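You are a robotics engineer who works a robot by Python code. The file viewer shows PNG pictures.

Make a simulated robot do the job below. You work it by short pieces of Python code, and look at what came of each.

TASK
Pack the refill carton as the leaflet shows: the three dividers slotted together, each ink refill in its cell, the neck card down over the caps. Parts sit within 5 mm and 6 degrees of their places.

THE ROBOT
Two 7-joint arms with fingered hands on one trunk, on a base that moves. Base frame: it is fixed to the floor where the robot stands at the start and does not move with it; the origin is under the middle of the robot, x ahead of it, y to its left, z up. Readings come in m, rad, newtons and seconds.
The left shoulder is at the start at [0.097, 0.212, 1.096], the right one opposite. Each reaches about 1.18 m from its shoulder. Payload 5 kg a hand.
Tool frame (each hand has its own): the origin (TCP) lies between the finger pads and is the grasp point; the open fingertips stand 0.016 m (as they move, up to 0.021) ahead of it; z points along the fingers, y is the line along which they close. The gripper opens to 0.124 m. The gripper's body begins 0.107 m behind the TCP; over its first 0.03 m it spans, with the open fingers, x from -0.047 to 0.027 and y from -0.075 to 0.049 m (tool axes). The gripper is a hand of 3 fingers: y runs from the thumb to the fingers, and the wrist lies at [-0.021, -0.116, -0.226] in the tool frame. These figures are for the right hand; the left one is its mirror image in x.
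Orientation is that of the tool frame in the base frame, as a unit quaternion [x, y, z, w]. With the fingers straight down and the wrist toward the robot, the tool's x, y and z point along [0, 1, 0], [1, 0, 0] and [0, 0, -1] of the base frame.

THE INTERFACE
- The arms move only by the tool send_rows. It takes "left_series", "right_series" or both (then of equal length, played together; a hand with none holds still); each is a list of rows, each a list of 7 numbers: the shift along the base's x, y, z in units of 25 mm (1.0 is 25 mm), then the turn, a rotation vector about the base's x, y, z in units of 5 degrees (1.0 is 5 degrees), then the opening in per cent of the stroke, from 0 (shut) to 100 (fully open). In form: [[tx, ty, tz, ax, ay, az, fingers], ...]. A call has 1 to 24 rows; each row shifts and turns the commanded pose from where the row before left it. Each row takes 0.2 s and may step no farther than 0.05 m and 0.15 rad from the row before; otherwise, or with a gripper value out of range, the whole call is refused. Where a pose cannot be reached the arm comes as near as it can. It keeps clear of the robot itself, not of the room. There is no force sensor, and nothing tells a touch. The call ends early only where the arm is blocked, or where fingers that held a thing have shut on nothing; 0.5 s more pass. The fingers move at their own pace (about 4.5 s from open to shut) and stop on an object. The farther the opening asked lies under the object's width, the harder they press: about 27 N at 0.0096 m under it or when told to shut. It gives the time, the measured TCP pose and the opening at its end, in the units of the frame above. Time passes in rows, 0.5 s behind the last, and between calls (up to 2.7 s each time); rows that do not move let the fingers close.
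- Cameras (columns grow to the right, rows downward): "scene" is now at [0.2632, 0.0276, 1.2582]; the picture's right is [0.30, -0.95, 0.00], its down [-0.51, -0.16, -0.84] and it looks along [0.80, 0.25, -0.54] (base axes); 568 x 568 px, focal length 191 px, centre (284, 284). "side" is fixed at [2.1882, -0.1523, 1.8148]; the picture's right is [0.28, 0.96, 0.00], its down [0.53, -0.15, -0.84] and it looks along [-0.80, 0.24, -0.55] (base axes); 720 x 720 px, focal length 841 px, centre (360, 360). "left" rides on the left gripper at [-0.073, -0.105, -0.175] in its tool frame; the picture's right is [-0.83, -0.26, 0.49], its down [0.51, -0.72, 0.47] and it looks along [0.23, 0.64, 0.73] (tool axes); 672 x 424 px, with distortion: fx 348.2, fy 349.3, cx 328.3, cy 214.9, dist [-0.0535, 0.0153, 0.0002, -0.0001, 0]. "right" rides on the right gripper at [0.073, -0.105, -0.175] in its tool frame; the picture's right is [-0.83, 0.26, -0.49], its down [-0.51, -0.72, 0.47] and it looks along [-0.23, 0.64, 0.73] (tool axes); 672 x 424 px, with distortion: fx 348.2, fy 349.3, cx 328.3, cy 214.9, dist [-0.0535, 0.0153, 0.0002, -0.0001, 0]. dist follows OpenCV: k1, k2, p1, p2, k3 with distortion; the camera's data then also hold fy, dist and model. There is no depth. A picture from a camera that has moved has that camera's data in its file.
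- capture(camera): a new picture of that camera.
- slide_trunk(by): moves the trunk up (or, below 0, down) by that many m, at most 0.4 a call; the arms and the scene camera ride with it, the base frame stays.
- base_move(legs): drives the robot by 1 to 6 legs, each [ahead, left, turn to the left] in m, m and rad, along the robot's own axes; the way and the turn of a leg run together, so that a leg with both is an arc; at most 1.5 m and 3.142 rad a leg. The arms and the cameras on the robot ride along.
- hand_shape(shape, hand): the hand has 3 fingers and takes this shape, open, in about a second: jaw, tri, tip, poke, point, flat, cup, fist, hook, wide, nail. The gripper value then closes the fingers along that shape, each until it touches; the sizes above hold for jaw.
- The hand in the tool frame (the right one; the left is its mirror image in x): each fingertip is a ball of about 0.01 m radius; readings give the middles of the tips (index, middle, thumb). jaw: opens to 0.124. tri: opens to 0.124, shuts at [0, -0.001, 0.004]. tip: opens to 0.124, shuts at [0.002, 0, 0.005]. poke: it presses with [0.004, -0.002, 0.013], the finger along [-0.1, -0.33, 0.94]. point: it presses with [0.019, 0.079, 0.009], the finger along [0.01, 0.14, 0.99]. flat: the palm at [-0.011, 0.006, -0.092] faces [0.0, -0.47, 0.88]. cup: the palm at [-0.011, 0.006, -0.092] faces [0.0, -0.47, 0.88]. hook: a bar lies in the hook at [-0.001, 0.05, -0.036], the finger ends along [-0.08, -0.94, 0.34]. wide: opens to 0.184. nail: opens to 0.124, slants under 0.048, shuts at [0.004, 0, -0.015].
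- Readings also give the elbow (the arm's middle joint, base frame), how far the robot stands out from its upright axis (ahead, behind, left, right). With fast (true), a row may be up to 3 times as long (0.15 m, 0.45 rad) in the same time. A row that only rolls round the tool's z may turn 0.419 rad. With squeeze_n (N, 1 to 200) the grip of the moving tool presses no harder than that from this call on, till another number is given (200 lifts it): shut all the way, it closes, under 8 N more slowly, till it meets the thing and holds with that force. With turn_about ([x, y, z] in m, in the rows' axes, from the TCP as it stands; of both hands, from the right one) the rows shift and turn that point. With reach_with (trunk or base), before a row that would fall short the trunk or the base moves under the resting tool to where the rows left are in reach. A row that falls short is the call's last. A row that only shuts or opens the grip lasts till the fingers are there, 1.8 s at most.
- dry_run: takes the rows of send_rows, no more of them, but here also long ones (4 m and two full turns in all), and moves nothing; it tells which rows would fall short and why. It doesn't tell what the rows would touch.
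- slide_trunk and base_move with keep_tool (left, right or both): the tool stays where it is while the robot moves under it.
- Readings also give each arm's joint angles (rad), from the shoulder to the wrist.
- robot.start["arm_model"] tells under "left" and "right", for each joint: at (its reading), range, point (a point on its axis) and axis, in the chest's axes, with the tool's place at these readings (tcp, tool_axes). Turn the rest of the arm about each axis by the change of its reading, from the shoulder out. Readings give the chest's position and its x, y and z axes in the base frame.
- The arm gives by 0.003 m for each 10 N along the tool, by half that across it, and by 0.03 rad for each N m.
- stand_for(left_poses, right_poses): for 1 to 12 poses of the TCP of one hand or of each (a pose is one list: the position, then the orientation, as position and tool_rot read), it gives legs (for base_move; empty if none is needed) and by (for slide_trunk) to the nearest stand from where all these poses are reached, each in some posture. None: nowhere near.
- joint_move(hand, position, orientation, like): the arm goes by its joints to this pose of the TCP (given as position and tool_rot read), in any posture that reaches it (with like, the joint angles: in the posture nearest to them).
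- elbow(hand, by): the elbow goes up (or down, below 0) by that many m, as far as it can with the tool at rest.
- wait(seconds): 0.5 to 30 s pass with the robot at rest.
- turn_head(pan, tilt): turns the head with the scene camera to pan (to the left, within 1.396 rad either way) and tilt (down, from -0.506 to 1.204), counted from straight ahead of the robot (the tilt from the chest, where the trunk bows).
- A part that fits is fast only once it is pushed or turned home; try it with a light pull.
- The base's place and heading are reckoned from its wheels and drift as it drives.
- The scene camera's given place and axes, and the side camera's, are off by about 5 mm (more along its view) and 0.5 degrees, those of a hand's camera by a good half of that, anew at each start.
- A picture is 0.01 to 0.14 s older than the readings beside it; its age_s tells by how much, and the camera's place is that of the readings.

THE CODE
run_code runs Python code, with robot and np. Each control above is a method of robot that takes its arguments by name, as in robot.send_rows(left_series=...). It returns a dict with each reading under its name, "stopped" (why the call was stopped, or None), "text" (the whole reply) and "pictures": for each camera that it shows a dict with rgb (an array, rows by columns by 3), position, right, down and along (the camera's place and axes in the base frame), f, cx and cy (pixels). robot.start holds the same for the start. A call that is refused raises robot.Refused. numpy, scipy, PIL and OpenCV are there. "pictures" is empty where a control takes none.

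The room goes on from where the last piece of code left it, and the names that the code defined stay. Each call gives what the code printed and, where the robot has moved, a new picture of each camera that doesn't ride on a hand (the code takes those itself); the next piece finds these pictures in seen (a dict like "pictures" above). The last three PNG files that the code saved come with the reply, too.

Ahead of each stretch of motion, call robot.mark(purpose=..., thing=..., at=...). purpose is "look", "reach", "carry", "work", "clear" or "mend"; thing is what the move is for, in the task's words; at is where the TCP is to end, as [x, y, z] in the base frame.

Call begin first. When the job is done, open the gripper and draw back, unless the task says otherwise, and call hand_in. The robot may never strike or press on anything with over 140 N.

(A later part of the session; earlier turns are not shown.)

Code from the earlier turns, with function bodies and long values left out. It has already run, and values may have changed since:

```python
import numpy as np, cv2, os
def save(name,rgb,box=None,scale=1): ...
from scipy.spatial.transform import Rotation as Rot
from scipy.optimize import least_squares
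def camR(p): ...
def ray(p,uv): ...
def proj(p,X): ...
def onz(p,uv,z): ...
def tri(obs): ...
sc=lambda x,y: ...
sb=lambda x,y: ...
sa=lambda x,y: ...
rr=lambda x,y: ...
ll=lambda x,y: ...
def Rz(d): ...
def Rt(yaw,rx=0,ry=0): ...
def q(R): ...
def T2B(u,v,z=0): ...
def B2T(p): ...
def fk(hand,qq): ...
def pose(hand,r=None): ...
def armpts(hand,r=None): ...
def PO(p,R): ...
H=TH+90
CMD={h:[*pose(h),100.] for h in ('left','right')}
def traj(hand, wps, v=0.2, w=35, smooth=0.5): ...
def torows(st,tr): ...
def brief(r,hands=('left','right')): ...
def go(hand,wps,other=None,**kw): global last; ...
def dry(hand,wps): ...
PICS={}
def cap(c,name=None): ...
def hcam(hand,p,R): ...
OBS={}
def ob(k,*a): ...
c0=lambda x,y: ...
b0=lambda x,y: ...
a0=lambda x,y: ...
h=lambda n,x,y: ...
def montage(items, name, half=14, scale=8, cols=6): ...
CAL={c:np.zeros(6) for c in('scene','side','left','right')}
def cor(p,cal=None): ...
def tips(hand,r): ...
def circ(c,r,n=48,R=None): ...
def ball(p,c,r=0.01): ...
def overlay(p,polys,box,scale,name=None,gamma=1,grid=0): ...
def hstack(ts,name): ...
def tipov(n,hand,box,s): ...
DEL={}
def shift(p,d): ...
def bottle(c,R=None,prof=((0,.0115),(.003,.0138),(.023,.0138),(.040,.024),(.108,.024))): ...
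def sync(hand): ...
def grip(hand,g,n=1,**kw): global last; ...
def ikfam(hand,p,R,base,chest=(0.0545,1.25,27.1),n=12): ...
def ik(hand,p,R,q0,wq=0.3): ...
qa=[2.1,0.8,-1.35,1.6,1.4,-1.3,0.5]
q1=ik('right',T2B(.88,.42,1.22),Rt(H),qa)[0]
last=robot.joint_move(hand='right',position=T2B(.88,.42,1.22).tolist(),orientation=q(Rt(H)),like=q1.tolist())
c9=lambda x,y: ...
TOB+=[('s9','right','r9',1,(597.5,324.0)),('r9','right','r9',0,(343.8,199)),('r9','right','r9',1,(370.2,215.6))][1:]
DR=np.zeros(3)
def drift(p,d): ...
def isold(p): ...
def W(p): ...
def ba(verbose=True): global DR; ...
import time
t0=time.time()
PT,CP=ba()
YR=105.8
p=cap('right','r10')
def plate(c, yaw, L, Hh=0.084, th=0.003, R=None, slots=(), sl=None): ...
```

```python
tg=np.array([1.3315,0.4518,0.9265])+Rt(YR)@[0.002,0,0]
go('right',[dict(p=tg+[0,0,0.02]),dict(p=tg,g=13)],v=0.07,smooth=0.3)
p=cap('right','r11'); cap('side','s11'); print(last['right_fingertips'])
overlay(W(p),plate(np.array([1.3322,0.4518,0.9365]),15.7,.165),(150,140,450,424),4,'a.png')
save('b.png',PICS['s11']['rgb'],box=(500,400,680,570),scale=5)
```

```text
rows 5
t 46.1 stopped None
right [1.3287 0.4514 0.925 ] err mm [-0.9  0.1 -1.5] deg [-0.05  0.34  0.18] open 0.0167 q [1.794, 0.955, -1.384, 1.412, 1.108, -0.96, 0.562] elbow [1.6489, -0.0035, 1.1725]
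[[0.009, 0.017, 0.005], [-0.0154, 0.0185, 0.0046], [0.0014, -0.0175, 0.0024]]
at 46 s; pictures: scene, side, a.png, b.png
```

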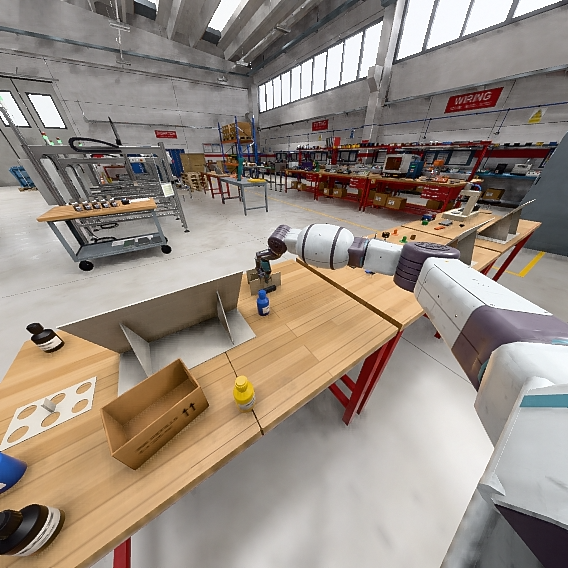

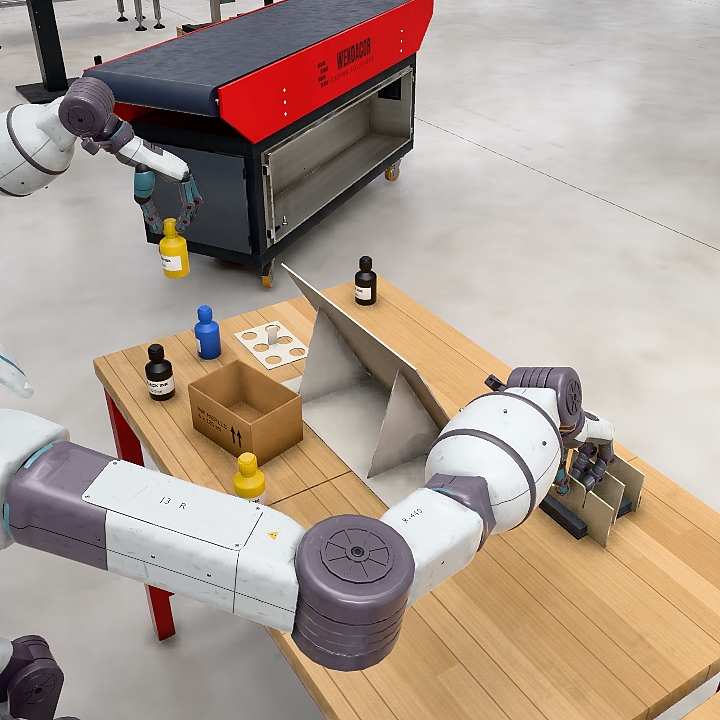

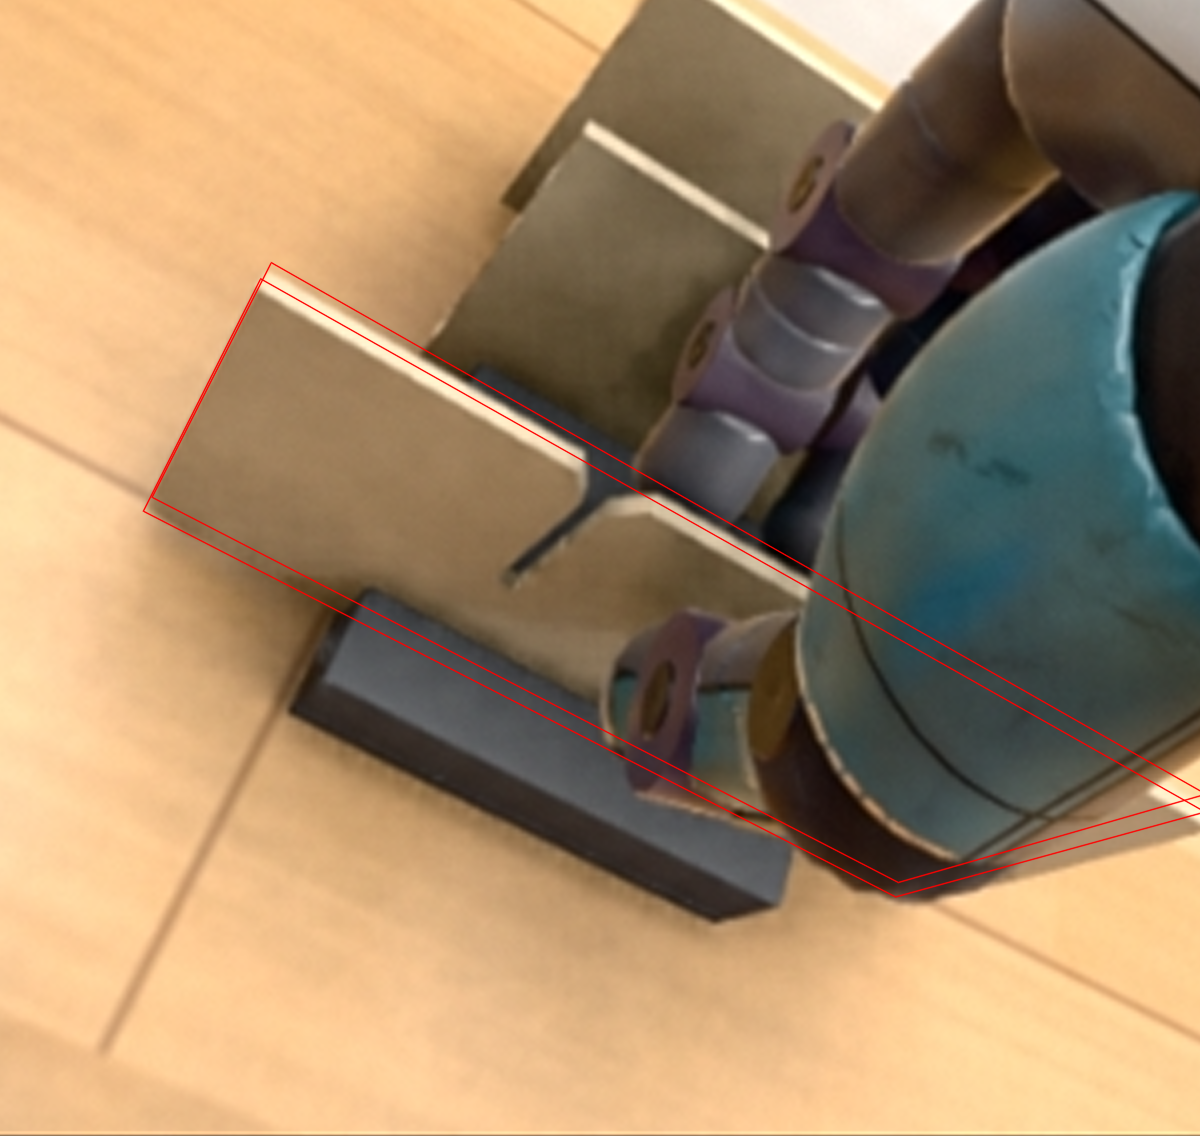

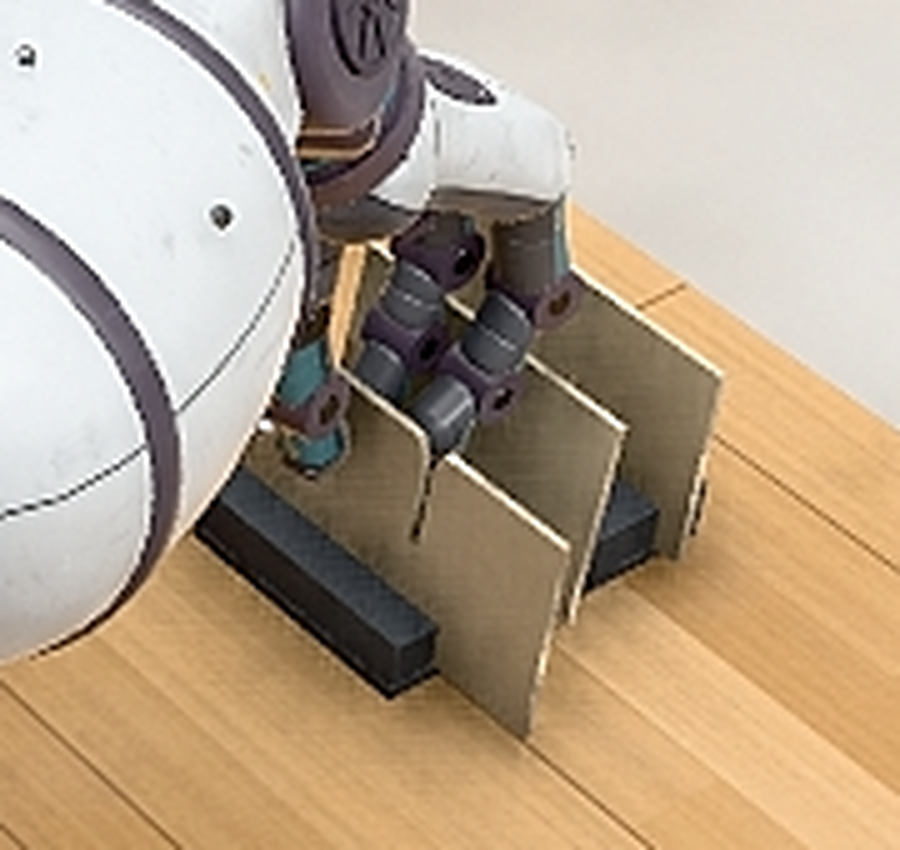

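```python
grip('right',0,n=2,squeeze_n=14)
p=cap('right','r12'); cap('side','s12')
overlay(W(p),[],(150,140,480,424),4,'a.png')
```

```text
t 47.5 stopped None
right [1.3288 0.4514 0.9249] err mm [-0.8  0.1 -1.6] deg [-0.05  0.34  0.18] open 0.0013 q [1.794, 0.955, -1.384, 1.412, 1.108, -0.96, 0.562] elbow [1.6489, -0.0035, 1.1725]
[[0.0082, 0.0093, 0.005], [-0.0148, 0.0089, 0.0038], [-0.0002, -0.0095, 0.0037]]
at 48 s; pictures: scene, side, a.png
```

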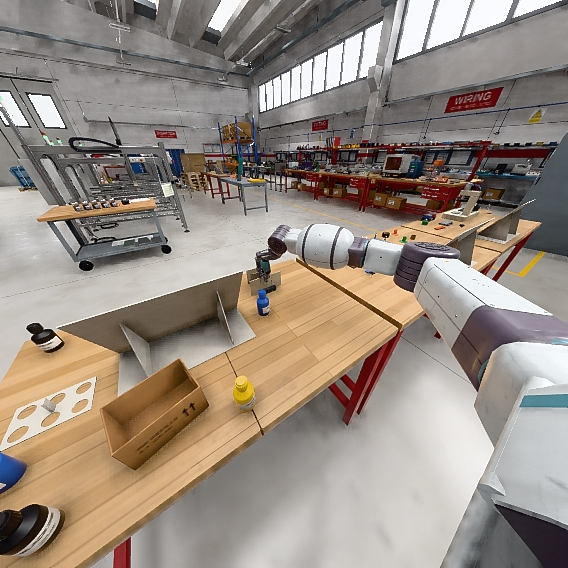

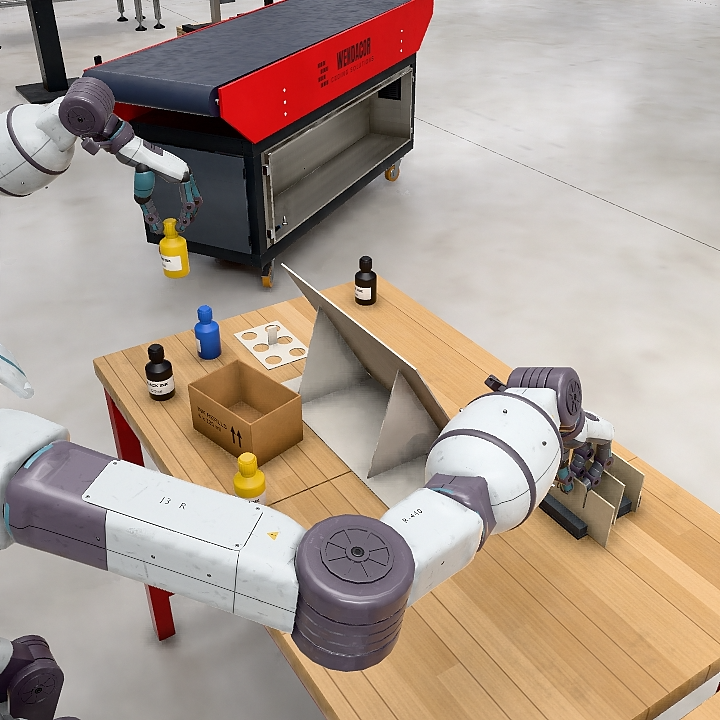

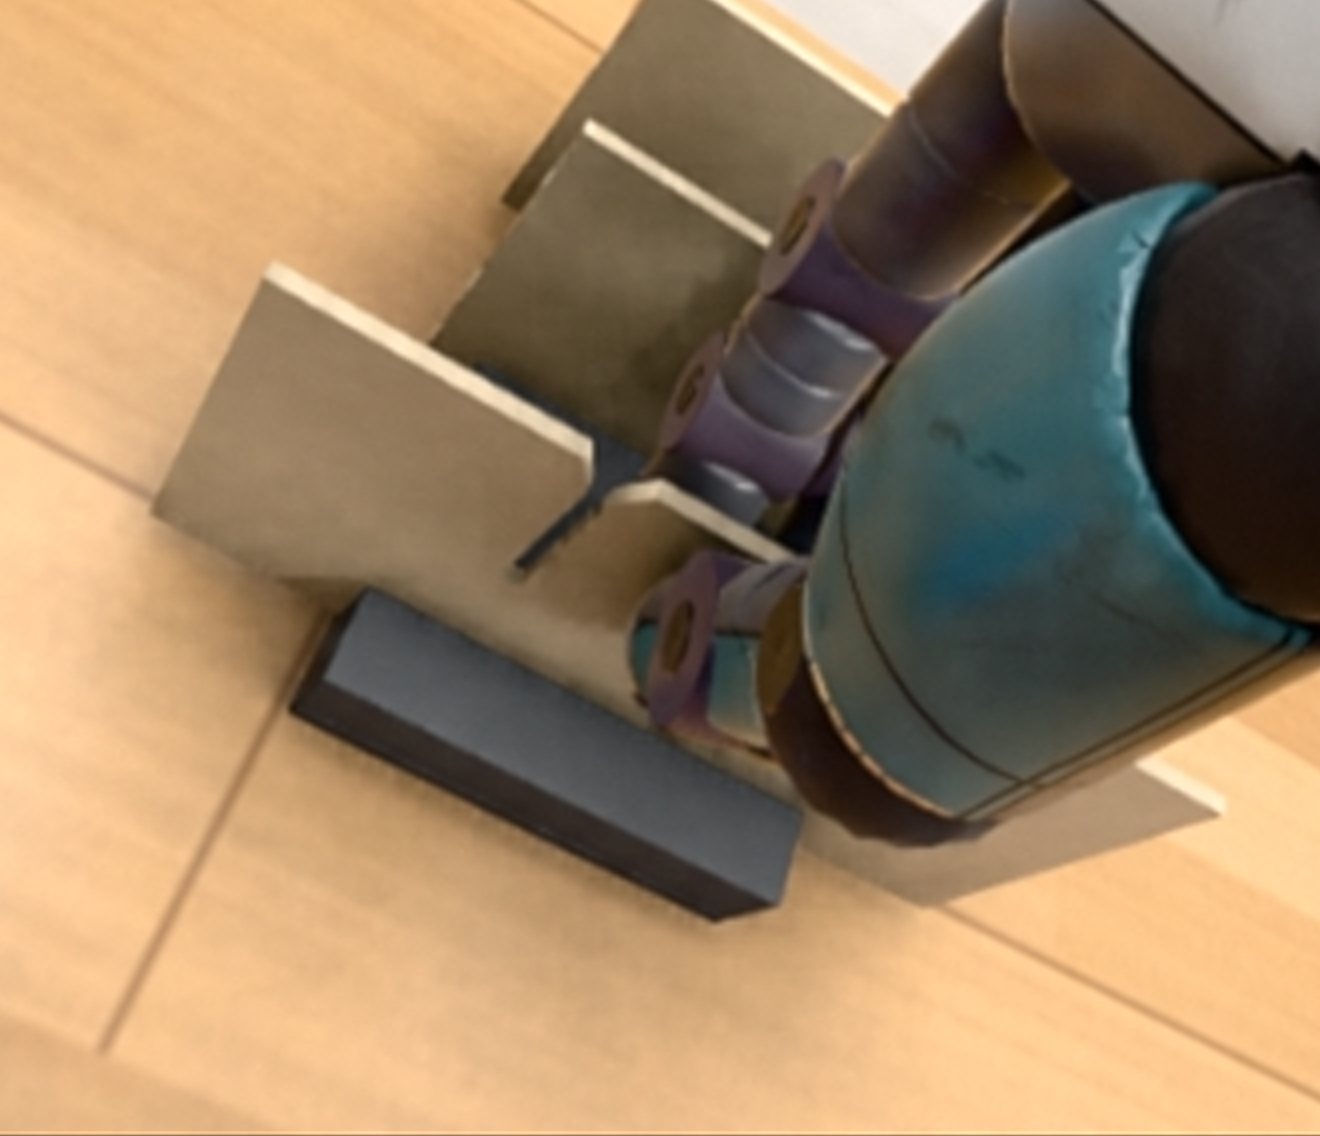

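```python
BC=(PT['bNR']+PT['bFR']+PT['bNL']+PT['bFL'])/4; BY=29.4; print(BC)
robot.mark(purpose="carry",thing="long divider",at=[BC[0],BC[1],0.928])
p0=CMD['right'][0].copy()
tg=np.array([BC[0],BC[1],1.045])+Rt(BY+90)@[0.002,0,0]
go('right',[dict(p=p0+[0,0,0.05],v=0.08),dict(p=T2B(.90,.46,1.08)),dict(p=T2B(.86,.17,1.09),R=Rt(YR+4)),dict(p=tg+[0.02,0.005,0.025],R=Rt(BY+90)),dict(p=tg,v=0.08)],v=0.22)
p=cap('right','r13'); cap('side','s13');cap('left','l13');cap('scene','c13'); print(last['right_fingertips'])
overlay(W(p),[],(130,120,480,424),4,'a.png')
save('l.png',PICS['l13']['rgb'],scale=2)
```

```text
[ 0.9595 -0.0013  0.9513]
rows 27
t 53.7 stopped None
right [ 0.9569 -0.0031  1.0467] err mm [-0.9 -0.8  1.7] deg [-0.06  0.22  0.26] open 0.0015 q [1.983, 0.487, -1.438, 2.255, 0.949, -1.639, 1.475] elbow [1.4391, 0.0779, 1.2178]
[[0.009, 0.0078, 0.0042], [-0.0159, 0.0088, 0.0046], [-0.0002, -0.0095, 0.0037]]
at 54 s; pictures: scene, side, a.png, l.png
```

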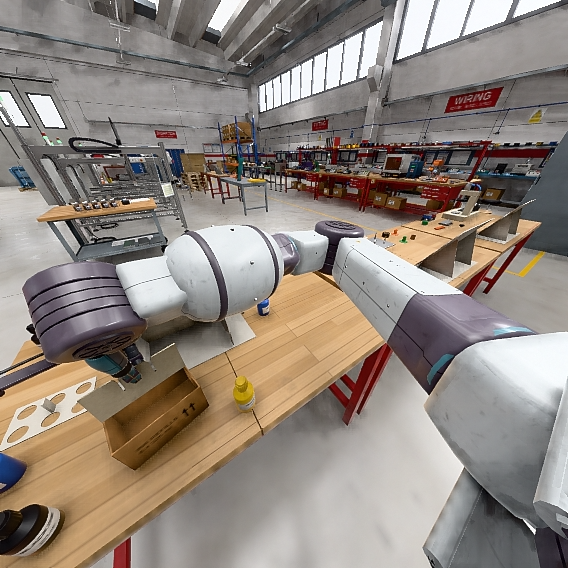

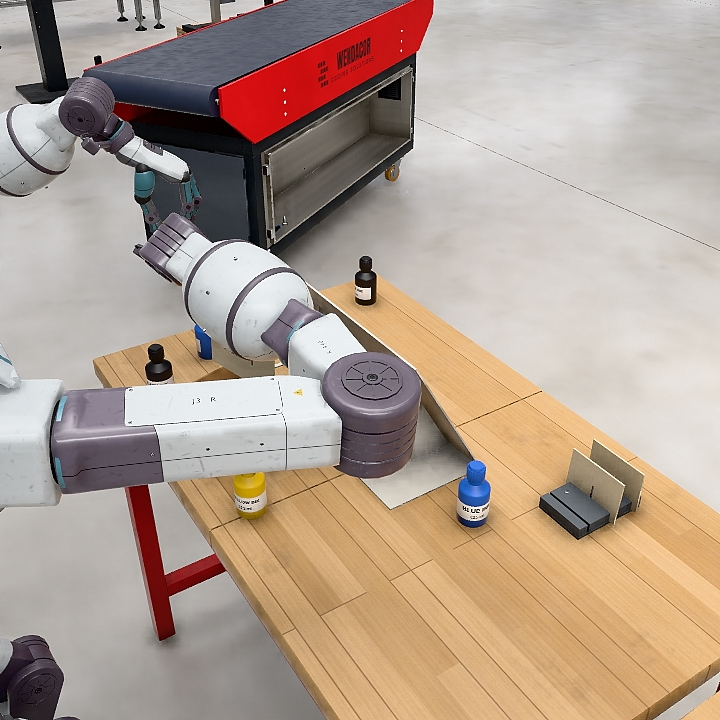

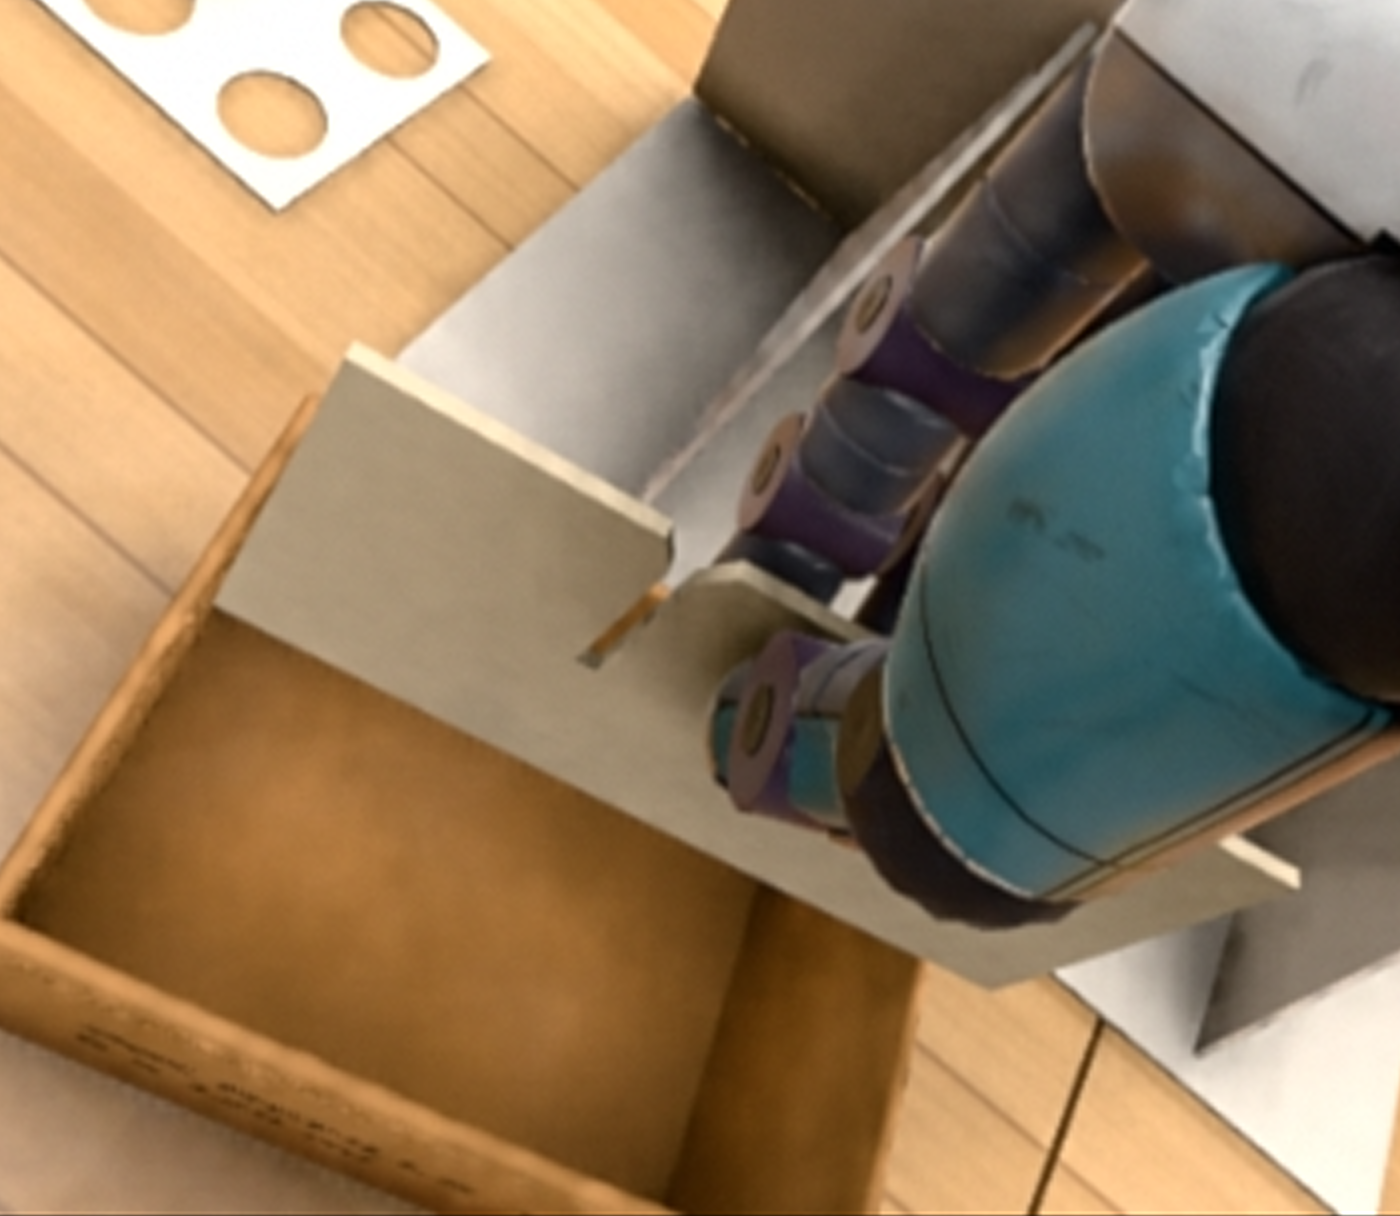

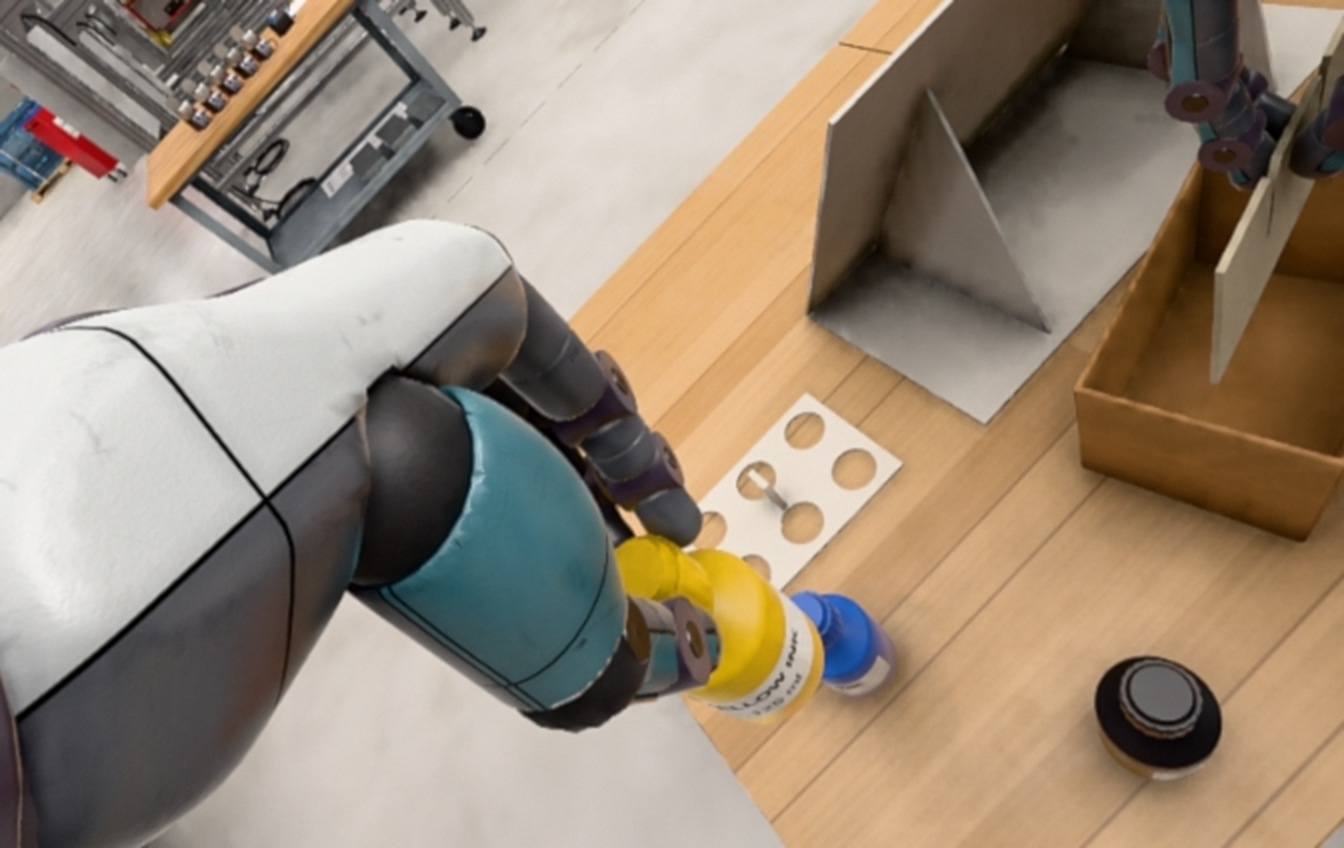

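```python
overlay(PICS['l13'],[],(520,0,672,290),5,'a.png',gamma=0.7)
overlay(PICS['c13'],[],(70,330,220,480),8,'b.png',gamma=0.7)
overlay(PICS['r13'],[],(100,190,400,424),5,'c.png')
```

```text
at 54 s; pictures: a.png, b.png, c.png
```

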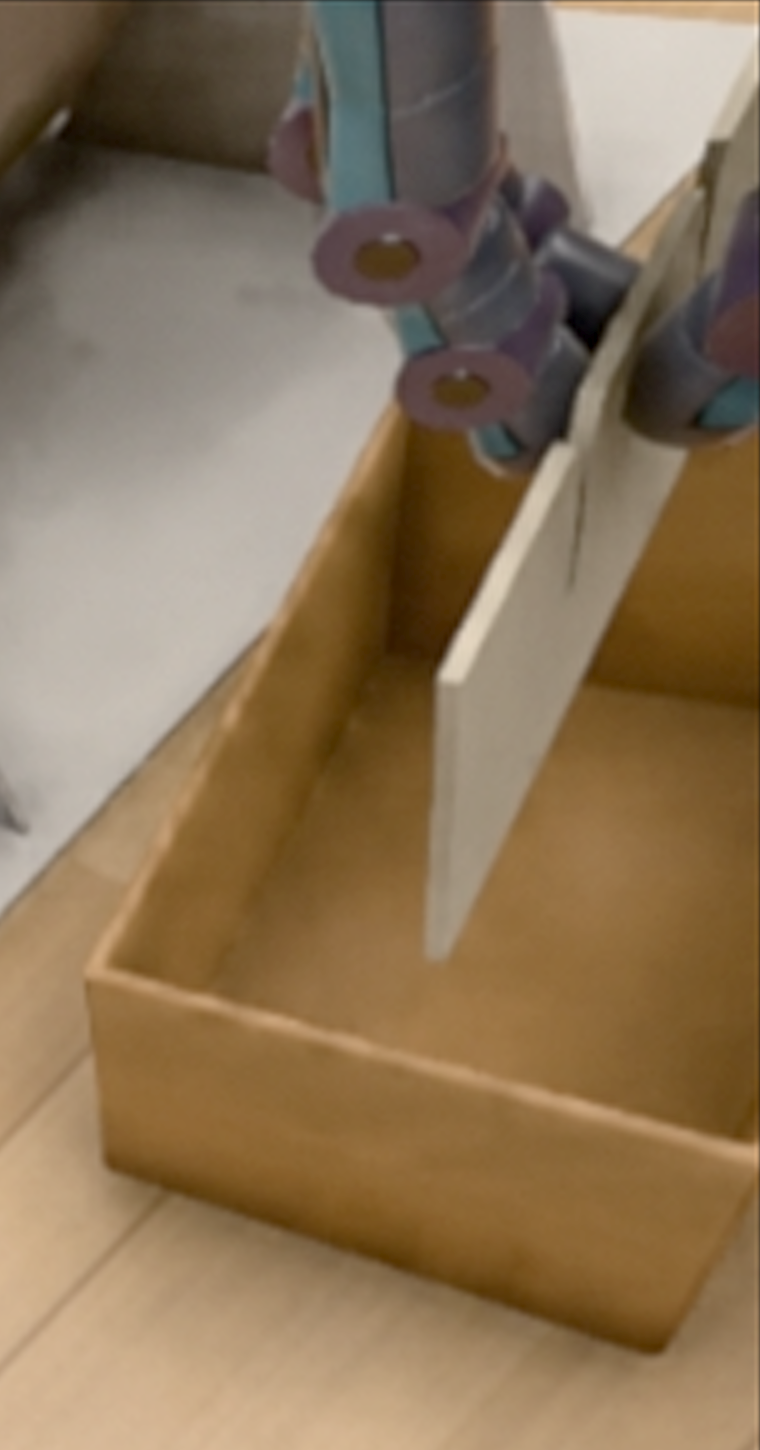

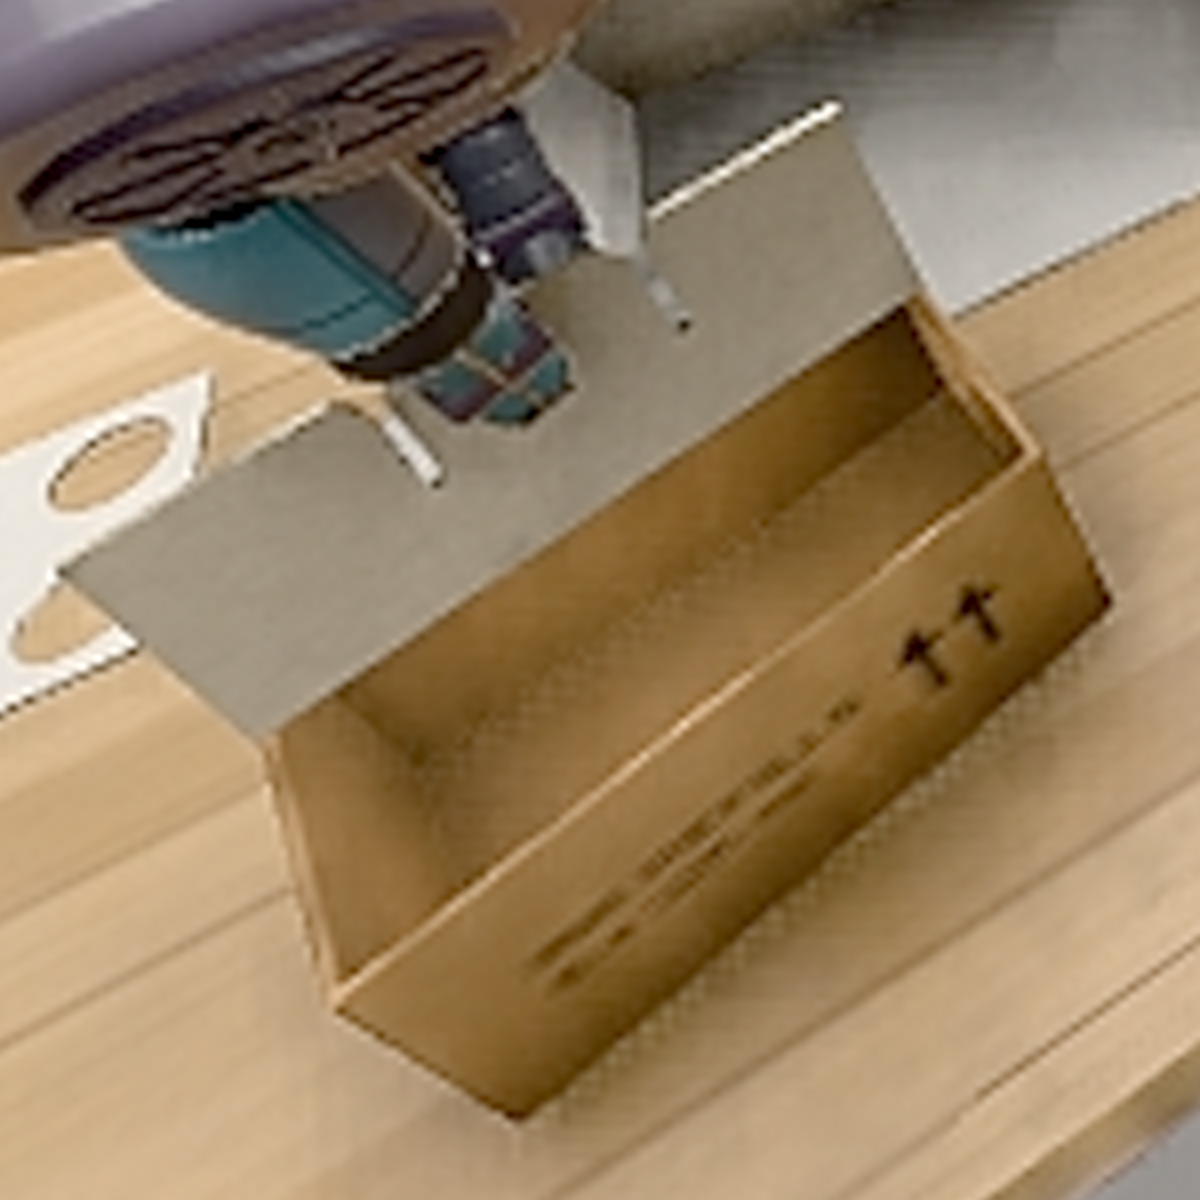

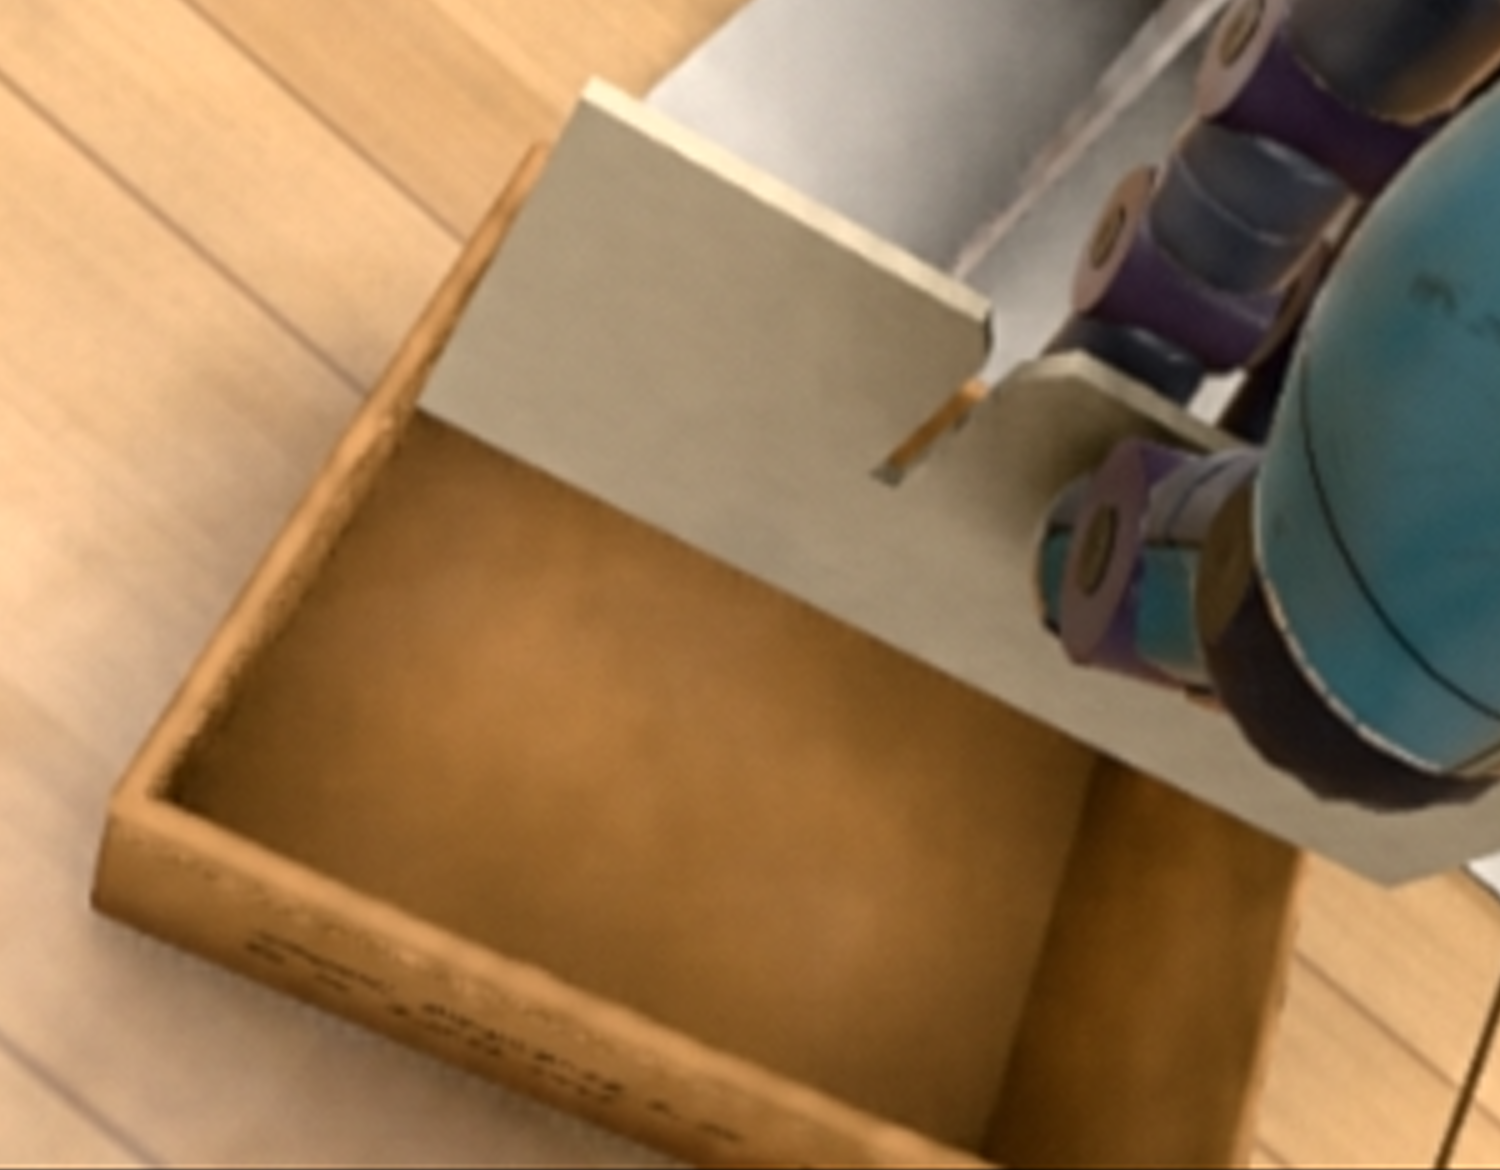

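```python
def pert(p,d):
    R=camR(p); e=dict(p); e['position']=p['position']+d[:3]; e['right'],e['down'],e['along']=(Rot.from_rotvec(d[3:]).as_matrix()@R).T; return e
def lres(p,A,B,uv):
    o,d=ray(p,uv); n=np.cross(A-o,B-o); return p['f']*np.dot(n/np.linalg.norm(n),d)/np.dot(d,p['along'])
def solve(par,fn,cams,sig=0.5):
    # par: name->(init,sigma); cams: name->(pic,sig_t,sig_r_deg); fn(v)->list of (cam,X or (A,B),uv)
    par=dict(par)
    for n,(p,st,sr) in cams.items(): par['@'+n]=(np.zeros(6),np.r_[[st]*3,[np.radians(sr)]*3])
    ks=list(par); x0=np.concatenate([np.atleast_1d(par[k][0]) for k in ks]).astype(float); sg=np.concatenate([np.ones(np.size(par[k][0]))*par[k][1] for k in ks])
    ix=np.cumsum([0]+[np.size(par[k][0]) for k in ks])
    def un(x): return {k:(x[ix[i]:ix[i+1]] if np.ndim(par[k][0]) else x[ix[i]]) for i,k in enumerate(ks)}
    def rs(v):
        cp={n:pert(c[0],v['@'+n]) for n,c in cams.items()}; out=[]
        for n,X,uv in fn(v):
            out.append(np.atleast_1d(lres(cp[n],X[0],X[1],uv)) if isinstance(X,tuple) else proj(cp[n],X)[0]-uv)
        return out,cp
    def f(z): return np.r_[np.concatenate(rs(un(x0+z*sg))[0])/sig,z]
    s=least_squares(f,np.zeros(len(x0)),loss='soft_l1',f_scale=1.5); v=un(x0+s.x*sg); r,cp=rs(v)
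    sd=un(np.sqrt(np.diag(np.linalg.inv(s.jac.T@s.jac)))*sg)
    print('rms',np.sqrt(np.mean(np.concatenate(r)**2)).round(2),[(i,fn(v)[i][0],e.round(1).tolist()) for i,e in enumerate(r) if abs(e).max()>1.0])
    for k in ks: print(k,np.round(v[k],4),'+-',np.round(sd[k],4)) if k[0]!='@' else print(k,(v[k][:3]*1000).round(1),np.degrees(v[k][3:]).round(2))
    return v,cp
def cr(x0,y0,s): return lambda x,y:(x0+x/s,y0+y/s)
def boxf(b): return lambda x,y,z: b[:3]+Rz(b[3])@np.array([x,y,z])
def bodyf(B,d):
    R=Rot.from_euler('xyz',d[3:],degrees=True).as_matrix()
    return lambda x,y,z: B(*(d[:3]+R@np.array([x,y,z])))
R_=cr(100,190,5);L_=cr(520,0,5);C_=cr(70,330,8)
def fn(v):
    B=boxf(v['box']); a,b,Hh=v['dim']/[2,2,1]; t=v['t']; D=bodyf(B,v['div']); l=v['dl']/2; hh=v['dh']; e=v['th']/2; fl=-Hh+.003
    return [('r',B(-a,b,0),R_(536,137)),('r',B(-a,-b,0),R_(106,803)),('r',B(-a,-b,-Hh),R_(89,906)),('r',B(-a+t,-b+t,0),R_(148,793)),
    ('r',(B(-a,-b+t,0),B(a,-b+t,0)),R_(1003,1165)),('r',(B(a-t,-b,0),B(a-t,b,0)),R_(1297,850)),('r',(B(a-t,-b,0),B(a-t,b,0)),R_(1232,1160)),
    ('r',(B(a-t,-b,fl),B(a-t,b,fl)),R_(1097,762)),('r',(B(a-t,-b,fl),B(a-t,b,fl)),R_(985,1145)),
    ('r',D(-l,-e,hh),R_(580,98)),('r',D(-l,e,hh),R_(592,77)),('r',D(-l,-e,0),R_(416,406)),('r',D(l,-e,0),R_(1392,887)),('r',D(l,-e,hh),cr(130,120,4)(1300,891)),
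    ('r',D(-v['sx'],-e,v['sz']),R_(880.5,480.5)),
    ('l',B(-a,b,0),L_(84,974)),('l',B(-a+t,b-t,0),L_(103,964)),('l',B(-a,b,-Hh),L_(105,1166)),('l',B(-a,-b,-Hh),L_(661,1357)),('l',B(-a+t,-b+t,0),L_(752,1139)),
    ('l',B(a-t,b-t,fl),L_(387,652)),('l',(B(a-t,-b,fl),B(a-t,b,fl)),L_(755,708)),('l',B(a-t,b-t,0),(601.5,79)),
    ('l',D(-l,e,hh),L_(438,681)),('l',D(-l,-e,hh),L_(459,684)),('l',D(-l,e,0),L_(424,958)),('l',D(-l,-e,0),L_(443,962)),('l',(D(-l,-e,0),D(l,-e,0)),L_(686,452)),('l',(D(-l,e,hh),D(l,e,hh)),L_(754,45)),
    ('c',D(-l,-e,hh),C_(58,572)),('c',D(l,-e,hh),C_(840,113)),('c',D(-l,-e,0),C_(258,745)),('c',D(l,-e,0),C_(922,292)),
    ('c',B(-a,-b,0),C_(331,1010)),('c',B(a,-b,0),C_(1042,456)),('c',B(-a,-b,-Hh),C_(521,1122)),('c',B(a,-b,-Hh),C_(1114,603)),
    ('c',D(-v['sx'],-e,v['sz']),C_(437,488)),('c',D(v['sx'],-e,v['sz']),C_(686,330))]
v,cp=solve(dict(box=(np.r_[BC,BY],[.005,.005,.005,2]),dim=(np.array([.173,.117,.099]),.001),t=(.003,.0005),div=(np.array([0,0,.02,0,0,0.]),[.02]*3+[10]*3),dl=(.165,.001),dh=(.084,.003),th=(.003,.0005),sx=(.028,.002),sz=(.042,.005)),fn,
 dict(r=(W('r13'),.001,.15),l=(W('l13'),.002,.25),c=(W('c13'),.003,.3)))
```

```text
rms 0.28 []
box [ 0.9593 -0.0039  0.9509 29.5187] +- [0.0012 0.0012 0.0014 0.1644]
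dim [0.1737 0.117  0.0983] +- [0.0007 0.0005 0.0007]
t 0.0032 +- 0.0002
div [ 0.0031 -0.002   0.0274 -2.9855  0.306   0.4044] +- [0.0004 0.0003 0.0007 0.2369 0.2096 0.1649]
dl 0.1653 +- 0.0007
dh 0.0801 +- 0.0006
th 0.003 +- 0.0002
sx 0.0287 +- 0.0003
sz 0.0404 +- 0.0007
@r [-0.7  0.5 -0.1] [-0.05 -0.02 -0.01]
@l [ 3.5 -1.3  1.2] [ 0.03  0.16 -0.11]
@c [ 0.5 -1.2 -1.1] [-0.09 -0.03  0.09]
at 54 s; pictures: none, as the robot has not moved
```

```python
BOX=v['box'].copy(); DIM=np.array([.1737,.117,.0985]); TW=.003; DL=.1653; DH=.080; TD=.003; SX=.0285; SL=.109; FL=-DIM[2]+.003
CP13=cp
def retarget(hand,cur,des,box=None):
    # tool pose that takes a held body from pose cur to des (carton frame: xyz, euler deg)
    box=BOX if box is None else box; Rb=Rz(box[3]); p,R,_=CMD[hand]
    E=lambda d:Rb@Rot.from_euler('xyz',d[3:],degrees=True).as_matrix()
    A=E(des)@E(cur).T; pc=box[:3]+Rb@cur[:3]; pd=box[:3]+Rb@np.array(des[:3])
    return pd+A@(p-pc),A@R
pt,Rn=retarget('right',v['div'],np.array([0,0,.004,0,0,0]))
print(pt)
go('right',[dict(p=pt,R=Rn,t=0.5)],v=0.05,smooth=0.3)
def snap3(i):
    for c,n in(('right','r'),('left','l'),('scene','c'),('side','s')): cap(c,n+str(i))
snap3(14)
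# ---- automatic edge fit
def boxsolid(F,lo,hi):
    o=F(0,0,0); R=np.stack([F(1,0,0)-o,F(0,1,0)-o,F(0,0,1)-o],1); return ('b',o,R,np.array(lo)+2e-4,np.array(hi)-2e-4)
def occluded(c,X,solids):
    occ=np.zeros(len(X),bool)
    for s in solids:
        if s[0]=='b':
            _,o,R,lo,hi=s; a=(c-o)@R; d=(X-c)@R; d=np.where(abs(d)<1e-9,1e-9,d)
            t1=(lo-a)/d;t2=(hi-a)/d; tn=np.minimum(t1,t2).max(1); tf=np.maximum(t1,t2).min(1); occ|=(tn<tf)&(tn<1)&(tf>0)
        else:
            _,o,r=s; d=X-c; t=np.clip((d@(o-c))/(d*d).sum(1),0,1); occ|=np.linalg.norm(c+d*t[:,None]-o,axis=1)<r
    return occ
def handsolids(hand,rd):
    p,R=pose(hand,rd); T=np.array(rd[hand+'_fingertips']); out=[]
    for t,ch in zip(T,([(0,.016,-.04),(0,.012,-.09)],[(0,.03,-.025),(0,.018,-.08)],[(0,-.012,-.02),(0,-.04,-.06),(0,-.045,-.11)])):
        pts=[t]+[t+c for c in ch]
        for a,b in zip(pts,pts[1:]):
            for s in np.linspace(0,1,6): x=a+(b-a)*s; out.append(('s',p+R@x,0.013+0.1*abs(x[2])))
    for s in np.linspace(0,1,6): out.append(('s',p+R@(np.array([0,0,-.11])*(1-s)+s*np.array([0,-.116,-.226])),0.035+0.025*s))
    return out
HM={'right':np.array([(672,150),(470,100),(420,100),(345,180),(305,270),(303,310),(315,328),(345,335),(380,360),(420,352),(500,305),(540,400),(560,424),(672,424)],np.int32),
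    'left':np.array([(0,160),(215,104),(260,115),(320,180),(355,250),(366,320),(360,350),(320,360),(280,372),(175,302),(130,424),(0,424)],np.int32)}
def cartonmodel(b):
    B=boxf(b); a,w,Hh=DIM/[2,2,1]; t=TW; E=[]
    def loop(a,w,z): P=[B(-a,-w,z),B(a,-w,z),B(a,w,z),B(-a,w,z)]; return [(P[i],P[(i+1)%4]) for i in range(4)]
    E+=loop(a,w,0)+loop(a-t,w-t,0)+loop(a,w,-Hh)+[(B(x,y,0),B(x,y,-Hh)) for x in(-a,a) for y in(-w,w)]
    S=[boxsolid(B,(-a,-w,-Hh),(a,-w+t,0)),boxsolid(B,(-a,w-t,-Hh),(a,w,0)),boxsolid(B,(-a,-w,-Hh),(-a+t,w,0)),boxsolid(B,(a-t,-w,-Hh),(a,w,0)),boxsolid(B,(-a,-w,-Hh),(a,w,FL))]
    return E,S
def platemodel(D,L,long=True):
    l=L/2;e=TD/2;E=[]
    for s in(-e,e):
        E+=[(D(-l,s,0),D(-l,s,DH)),(D(l,s,0),D(l,s,DH))]
        if long:
            E+=[(D(-l,s,0),D(l,s,0))]+[(D(x0,s,DH),D(x1,s,DH)) for x0,x1 in((-l,-SX-.007),(-SX+.007,SX-.007),(SX+.007,l))]
        else:
            E+=[(D(-l,s,DH),D(l,s,DH)),(D(-l,s,0),D(-.007,s,0)),(D(.007,s,0),D(l,s,0))]
    return E,[boxsolid(D,(-l,-e,0),(l,e,DH))]
from scipy.ndimage import map_coordinates
def snapedges(p,E,S,rng=2.5,thr=4,step=9):
    im=p['rgb'].astype(float); out=[]; Hh,Ww=im.shape[:2]; c=p['position']
    for i,(A,B) in enumerate(E):
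        ab=proj(p,[A,B]); n=int(min(14,np.linalg.norm(ab[1]-ab[0])/step))
        if n<1: continue
        ts=(np.arange(n)+.5)/n; X=A+np.outer(ts,B-A); vis=~occluded(c,X,S); uv=proj(p,X); d=proj(p,X+(B-A)*.01)-uv; d/=np.linalg.norm(d,axis=1)[:,None]
        for k in np.where(vis)[0]:
            u=uv[k]
            if not(5<u[0]<Ww-5 and 5<u[1]<Hh-5): continue
            if p['cam'] in HM and cv2.pointPolygonTest(HM[p['cam']],tuple(map(float,u)),True)>-3: continue
            nn=np.array([-d[k,1],d[k,0]]); s=np.arange(-rng-.5,rng+.51,.25); g=u-0.5+s[:,None,None]*nn+np.arange(-3,4)[None,:,None]*d[k]
            pr=np.stack([map_coordinates(im[...,ch],[g[...,1],g[...,0]],order=1).mean(1) for ch in range(3)],1)
            gr=np.linalg.norm(pr[4:]-pr[:-4],axis=1)/1.73; ss=s[2:-2]
            pk=[j for j in range(1,len(gr)-1) if gr[j]>=gr[j-1] and gr[j]>gr[j+1] and gr[j]>thr]
            if not pk: continue
            j=min(pk,key=lambda j:abs(ss[j])-0.3*np.log(gr[j])); off=ss[j]+.25*.5*(gr[j-1]-gr[j+1])/(gr[j-1]-2*gr[j]+gr[j+1])
            out.append((i,u+off*nn))
    return out
def autofit(par,model,cams,iters=(3.5,2.5,1.75),quiet=False,sig=0.7):
    par=dict(par)
    for n,(p,st,sr) in cams.items(): par['@'+n]=(np.zeros(6),np.r_[[st]*3,[np.radians(sr)]*3])
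    ks=list(par); x0=np.concatenate([np.atleast_1d(par[k][0]) for k in ks]).astype(float); sg=np.concatenate([np.ones(np.size(par[k][0]))*par[k][1] for k in ks])
    ix=np.cumsum([0]+[np.size(par[k][0]) for k in ks])
    def un(x): return {k:(x[ix[i]:ix[i+1]] if np.ndim(par[k][0]) else x[ix[i]]) for i,k in enumerate(ks)}
    z=np.zeros(len(x0)); cps=lambda v:{n:pert(c[0],v['@'+n]) for n,c in cams.items()}
    for rng in iters:
        v=un(x0+z*sg); E,S=model(v); cp=cps(v); O={}
        for n,p in cp.items():
            hs=[s for hd in('left','right') if hd!=p['cam'] for s in handsolids(hd,p['read'])]
            o=snapedges(p,E,S+hs,rng if p['cam'] in HM else rng*.7)
            if o: O[n]=(np.array([i for i,_ in o]),np.array([ray(p,u)[1]@camR(p) for _,u in o]),np.array([u for _,u in o]))
        def f(z):
            v=un(x0+z*sg); E=np.array(model(v)[0]); cp=cps(v); r=[]
            for n,(ii,dc,_) in O.items():
                p=cp[n]; nn=np.cross(E[ii,0]-p['position'],E[ii,1]-p['position'])@camR(p); r.append(p['f']*(nn*dc).sum(1)/dc[:,2]/np.linalg.norm(nn[:,:2],axis=1))
            r=np.concatenate(r)/sig
            return np.r_[np.sign(r)*np.sqrt(np.log1p(r*r)),z]
        s=least_squares(f,z,diff_step=None); z=s.x
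    v=un(x0+z*sg); sd=un(np.sqrt(np.diag(np.linalg.inv(s.jac.T@s.jac)))*sg)
    print('n',{n:len(o[0]) for n,o in O.items()},'med',np.median(abs(s.fun[:-len(z)])*sig).round(2))
    for k in ks:
        if k[0]=='@': print(k,(v[k][:3]*1000).round(1),np.degrees(v[k][3:]).round(2))
        elif np.size(v[k])>3: print(k,(v[k][:3]*1000).round(1),v[k][3:].round(2),'+-',(sd[k][:3]*1000).round(1),sd[k][3:].round(2))
        else: print(k,v[k],'+-',sd[k])
    global FIT; FIT=dict(v=v,cp=cps(v),O=O,ES=model(v)); return v
def show(n,box,scale,name=None,gamma=.75,pts=True,extra=()):
    p=FIT['cp'][n]; E,S=FIT['ES']; L=[]
    for A,B in E:
        X=A+np.outer(np.linspace(0,1,21),B-A); vis=~occluded(p['position'],X,S)
        L+=[X[k:k+2] for k in range(0,20,2) if vis[k] and vis[k+1]]
    if pts and n in FIT['O']: L+=[(np.array([u,u+.3]),(0,0,255)) for u in FIT['O'][n][2]]
    return overlay(p,L+list(extra),box,scale,name,gamma)
def keep(n,old):
    p=dict(PICS[n]); p.update({k:old[k] for k in('position','right','down','along')}); return p
def mlong(v):
    E,S=cartonmodel(v['box']); e,s=platemodel(bodyf(boxf(v['box']),v['div']),DL); return E+e,S+s
v13=v
v=autofit(dict(box=(BOX,[.001,.001,.001,.3]),div=(v13['div'],[.002]*3+[1.5]*3)),mlong,dict(r=(CP13['r'],.001,.15),l=(CP13['l'],.001,.15),c=(CP13['c'],.001,.15)))
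v=autofit(dict(box=(BOX,[.001,.001,.001,.3]),div=(np.array([0,0,.004,0,0,0]),[.002]*3+[1.5]*3)),mlong,dict(r=(W('r14'),.001,.15),l=(keep('l14',CP13['l']),.001,.15),c=(keep('c14',CP13['c']),.001,.15)))
show('r',(110,170,470,424),4,'a.png'); hstack([show('l',(520,40,672,290),4),show('c',(80,335,220,480),6)],'b.png')
```

```text
[ 0.9555 -0.0053  1.0217]
rows 4
t 54.9 stopped None
right [ 0.9549 -0.0043  1.0224] err mm [-0.6  1.   0.7] deg [-0.01  0.09  0.09] open 0.0014 q [1.96, 0.48, -1.492, 2.285, 0.841, -1.637, 1.524] elbow [1.4359, 0.0791, 1.2098]
n {'r': 124, 'l': 113, 'c': 79} med 0.18
box [959.4  -4.6 951.3] [29.53] +- [0.6 0.6 0.6] [0.12]
div [ 2.7 -1.9 28.1] [-3.17  0.66  0.46] +- [0.2 0.2 0.4] [0.13 0.2  0.12]
@r [-0.4 -0.1  0.8] [-0.04  0.   -0.05]
@l [ 0.6  0.6 -0.6] [-0.05 -0.06  0.04]
@c [-0.3  0.1 -0.6] [ 0.05 -0.    0.06]
n {'r': 95, 'l': 105, 'c': 71} med 0.23
box [959.4  -4.2 950.9] [29.4] +- [0.6 0.7 0.6] [0.13]
div [ 0.5 -0.9  2.9] [-0.27 -0.78 -0.74] +- [0.3 0.2 0.5] [0.15 0.25 0.15]
@r [0.2 0.6 0.6] [-0.15 -0.02  0.05]
@l [ 0.1 -0.6  0.1] [ 0.12  0.02 -0.1 ]
@c [-0.3  0.2 -0.7] [0.03 0.01 0.03]
at 55 s; pictures: scene, side, a.png, b.png
```

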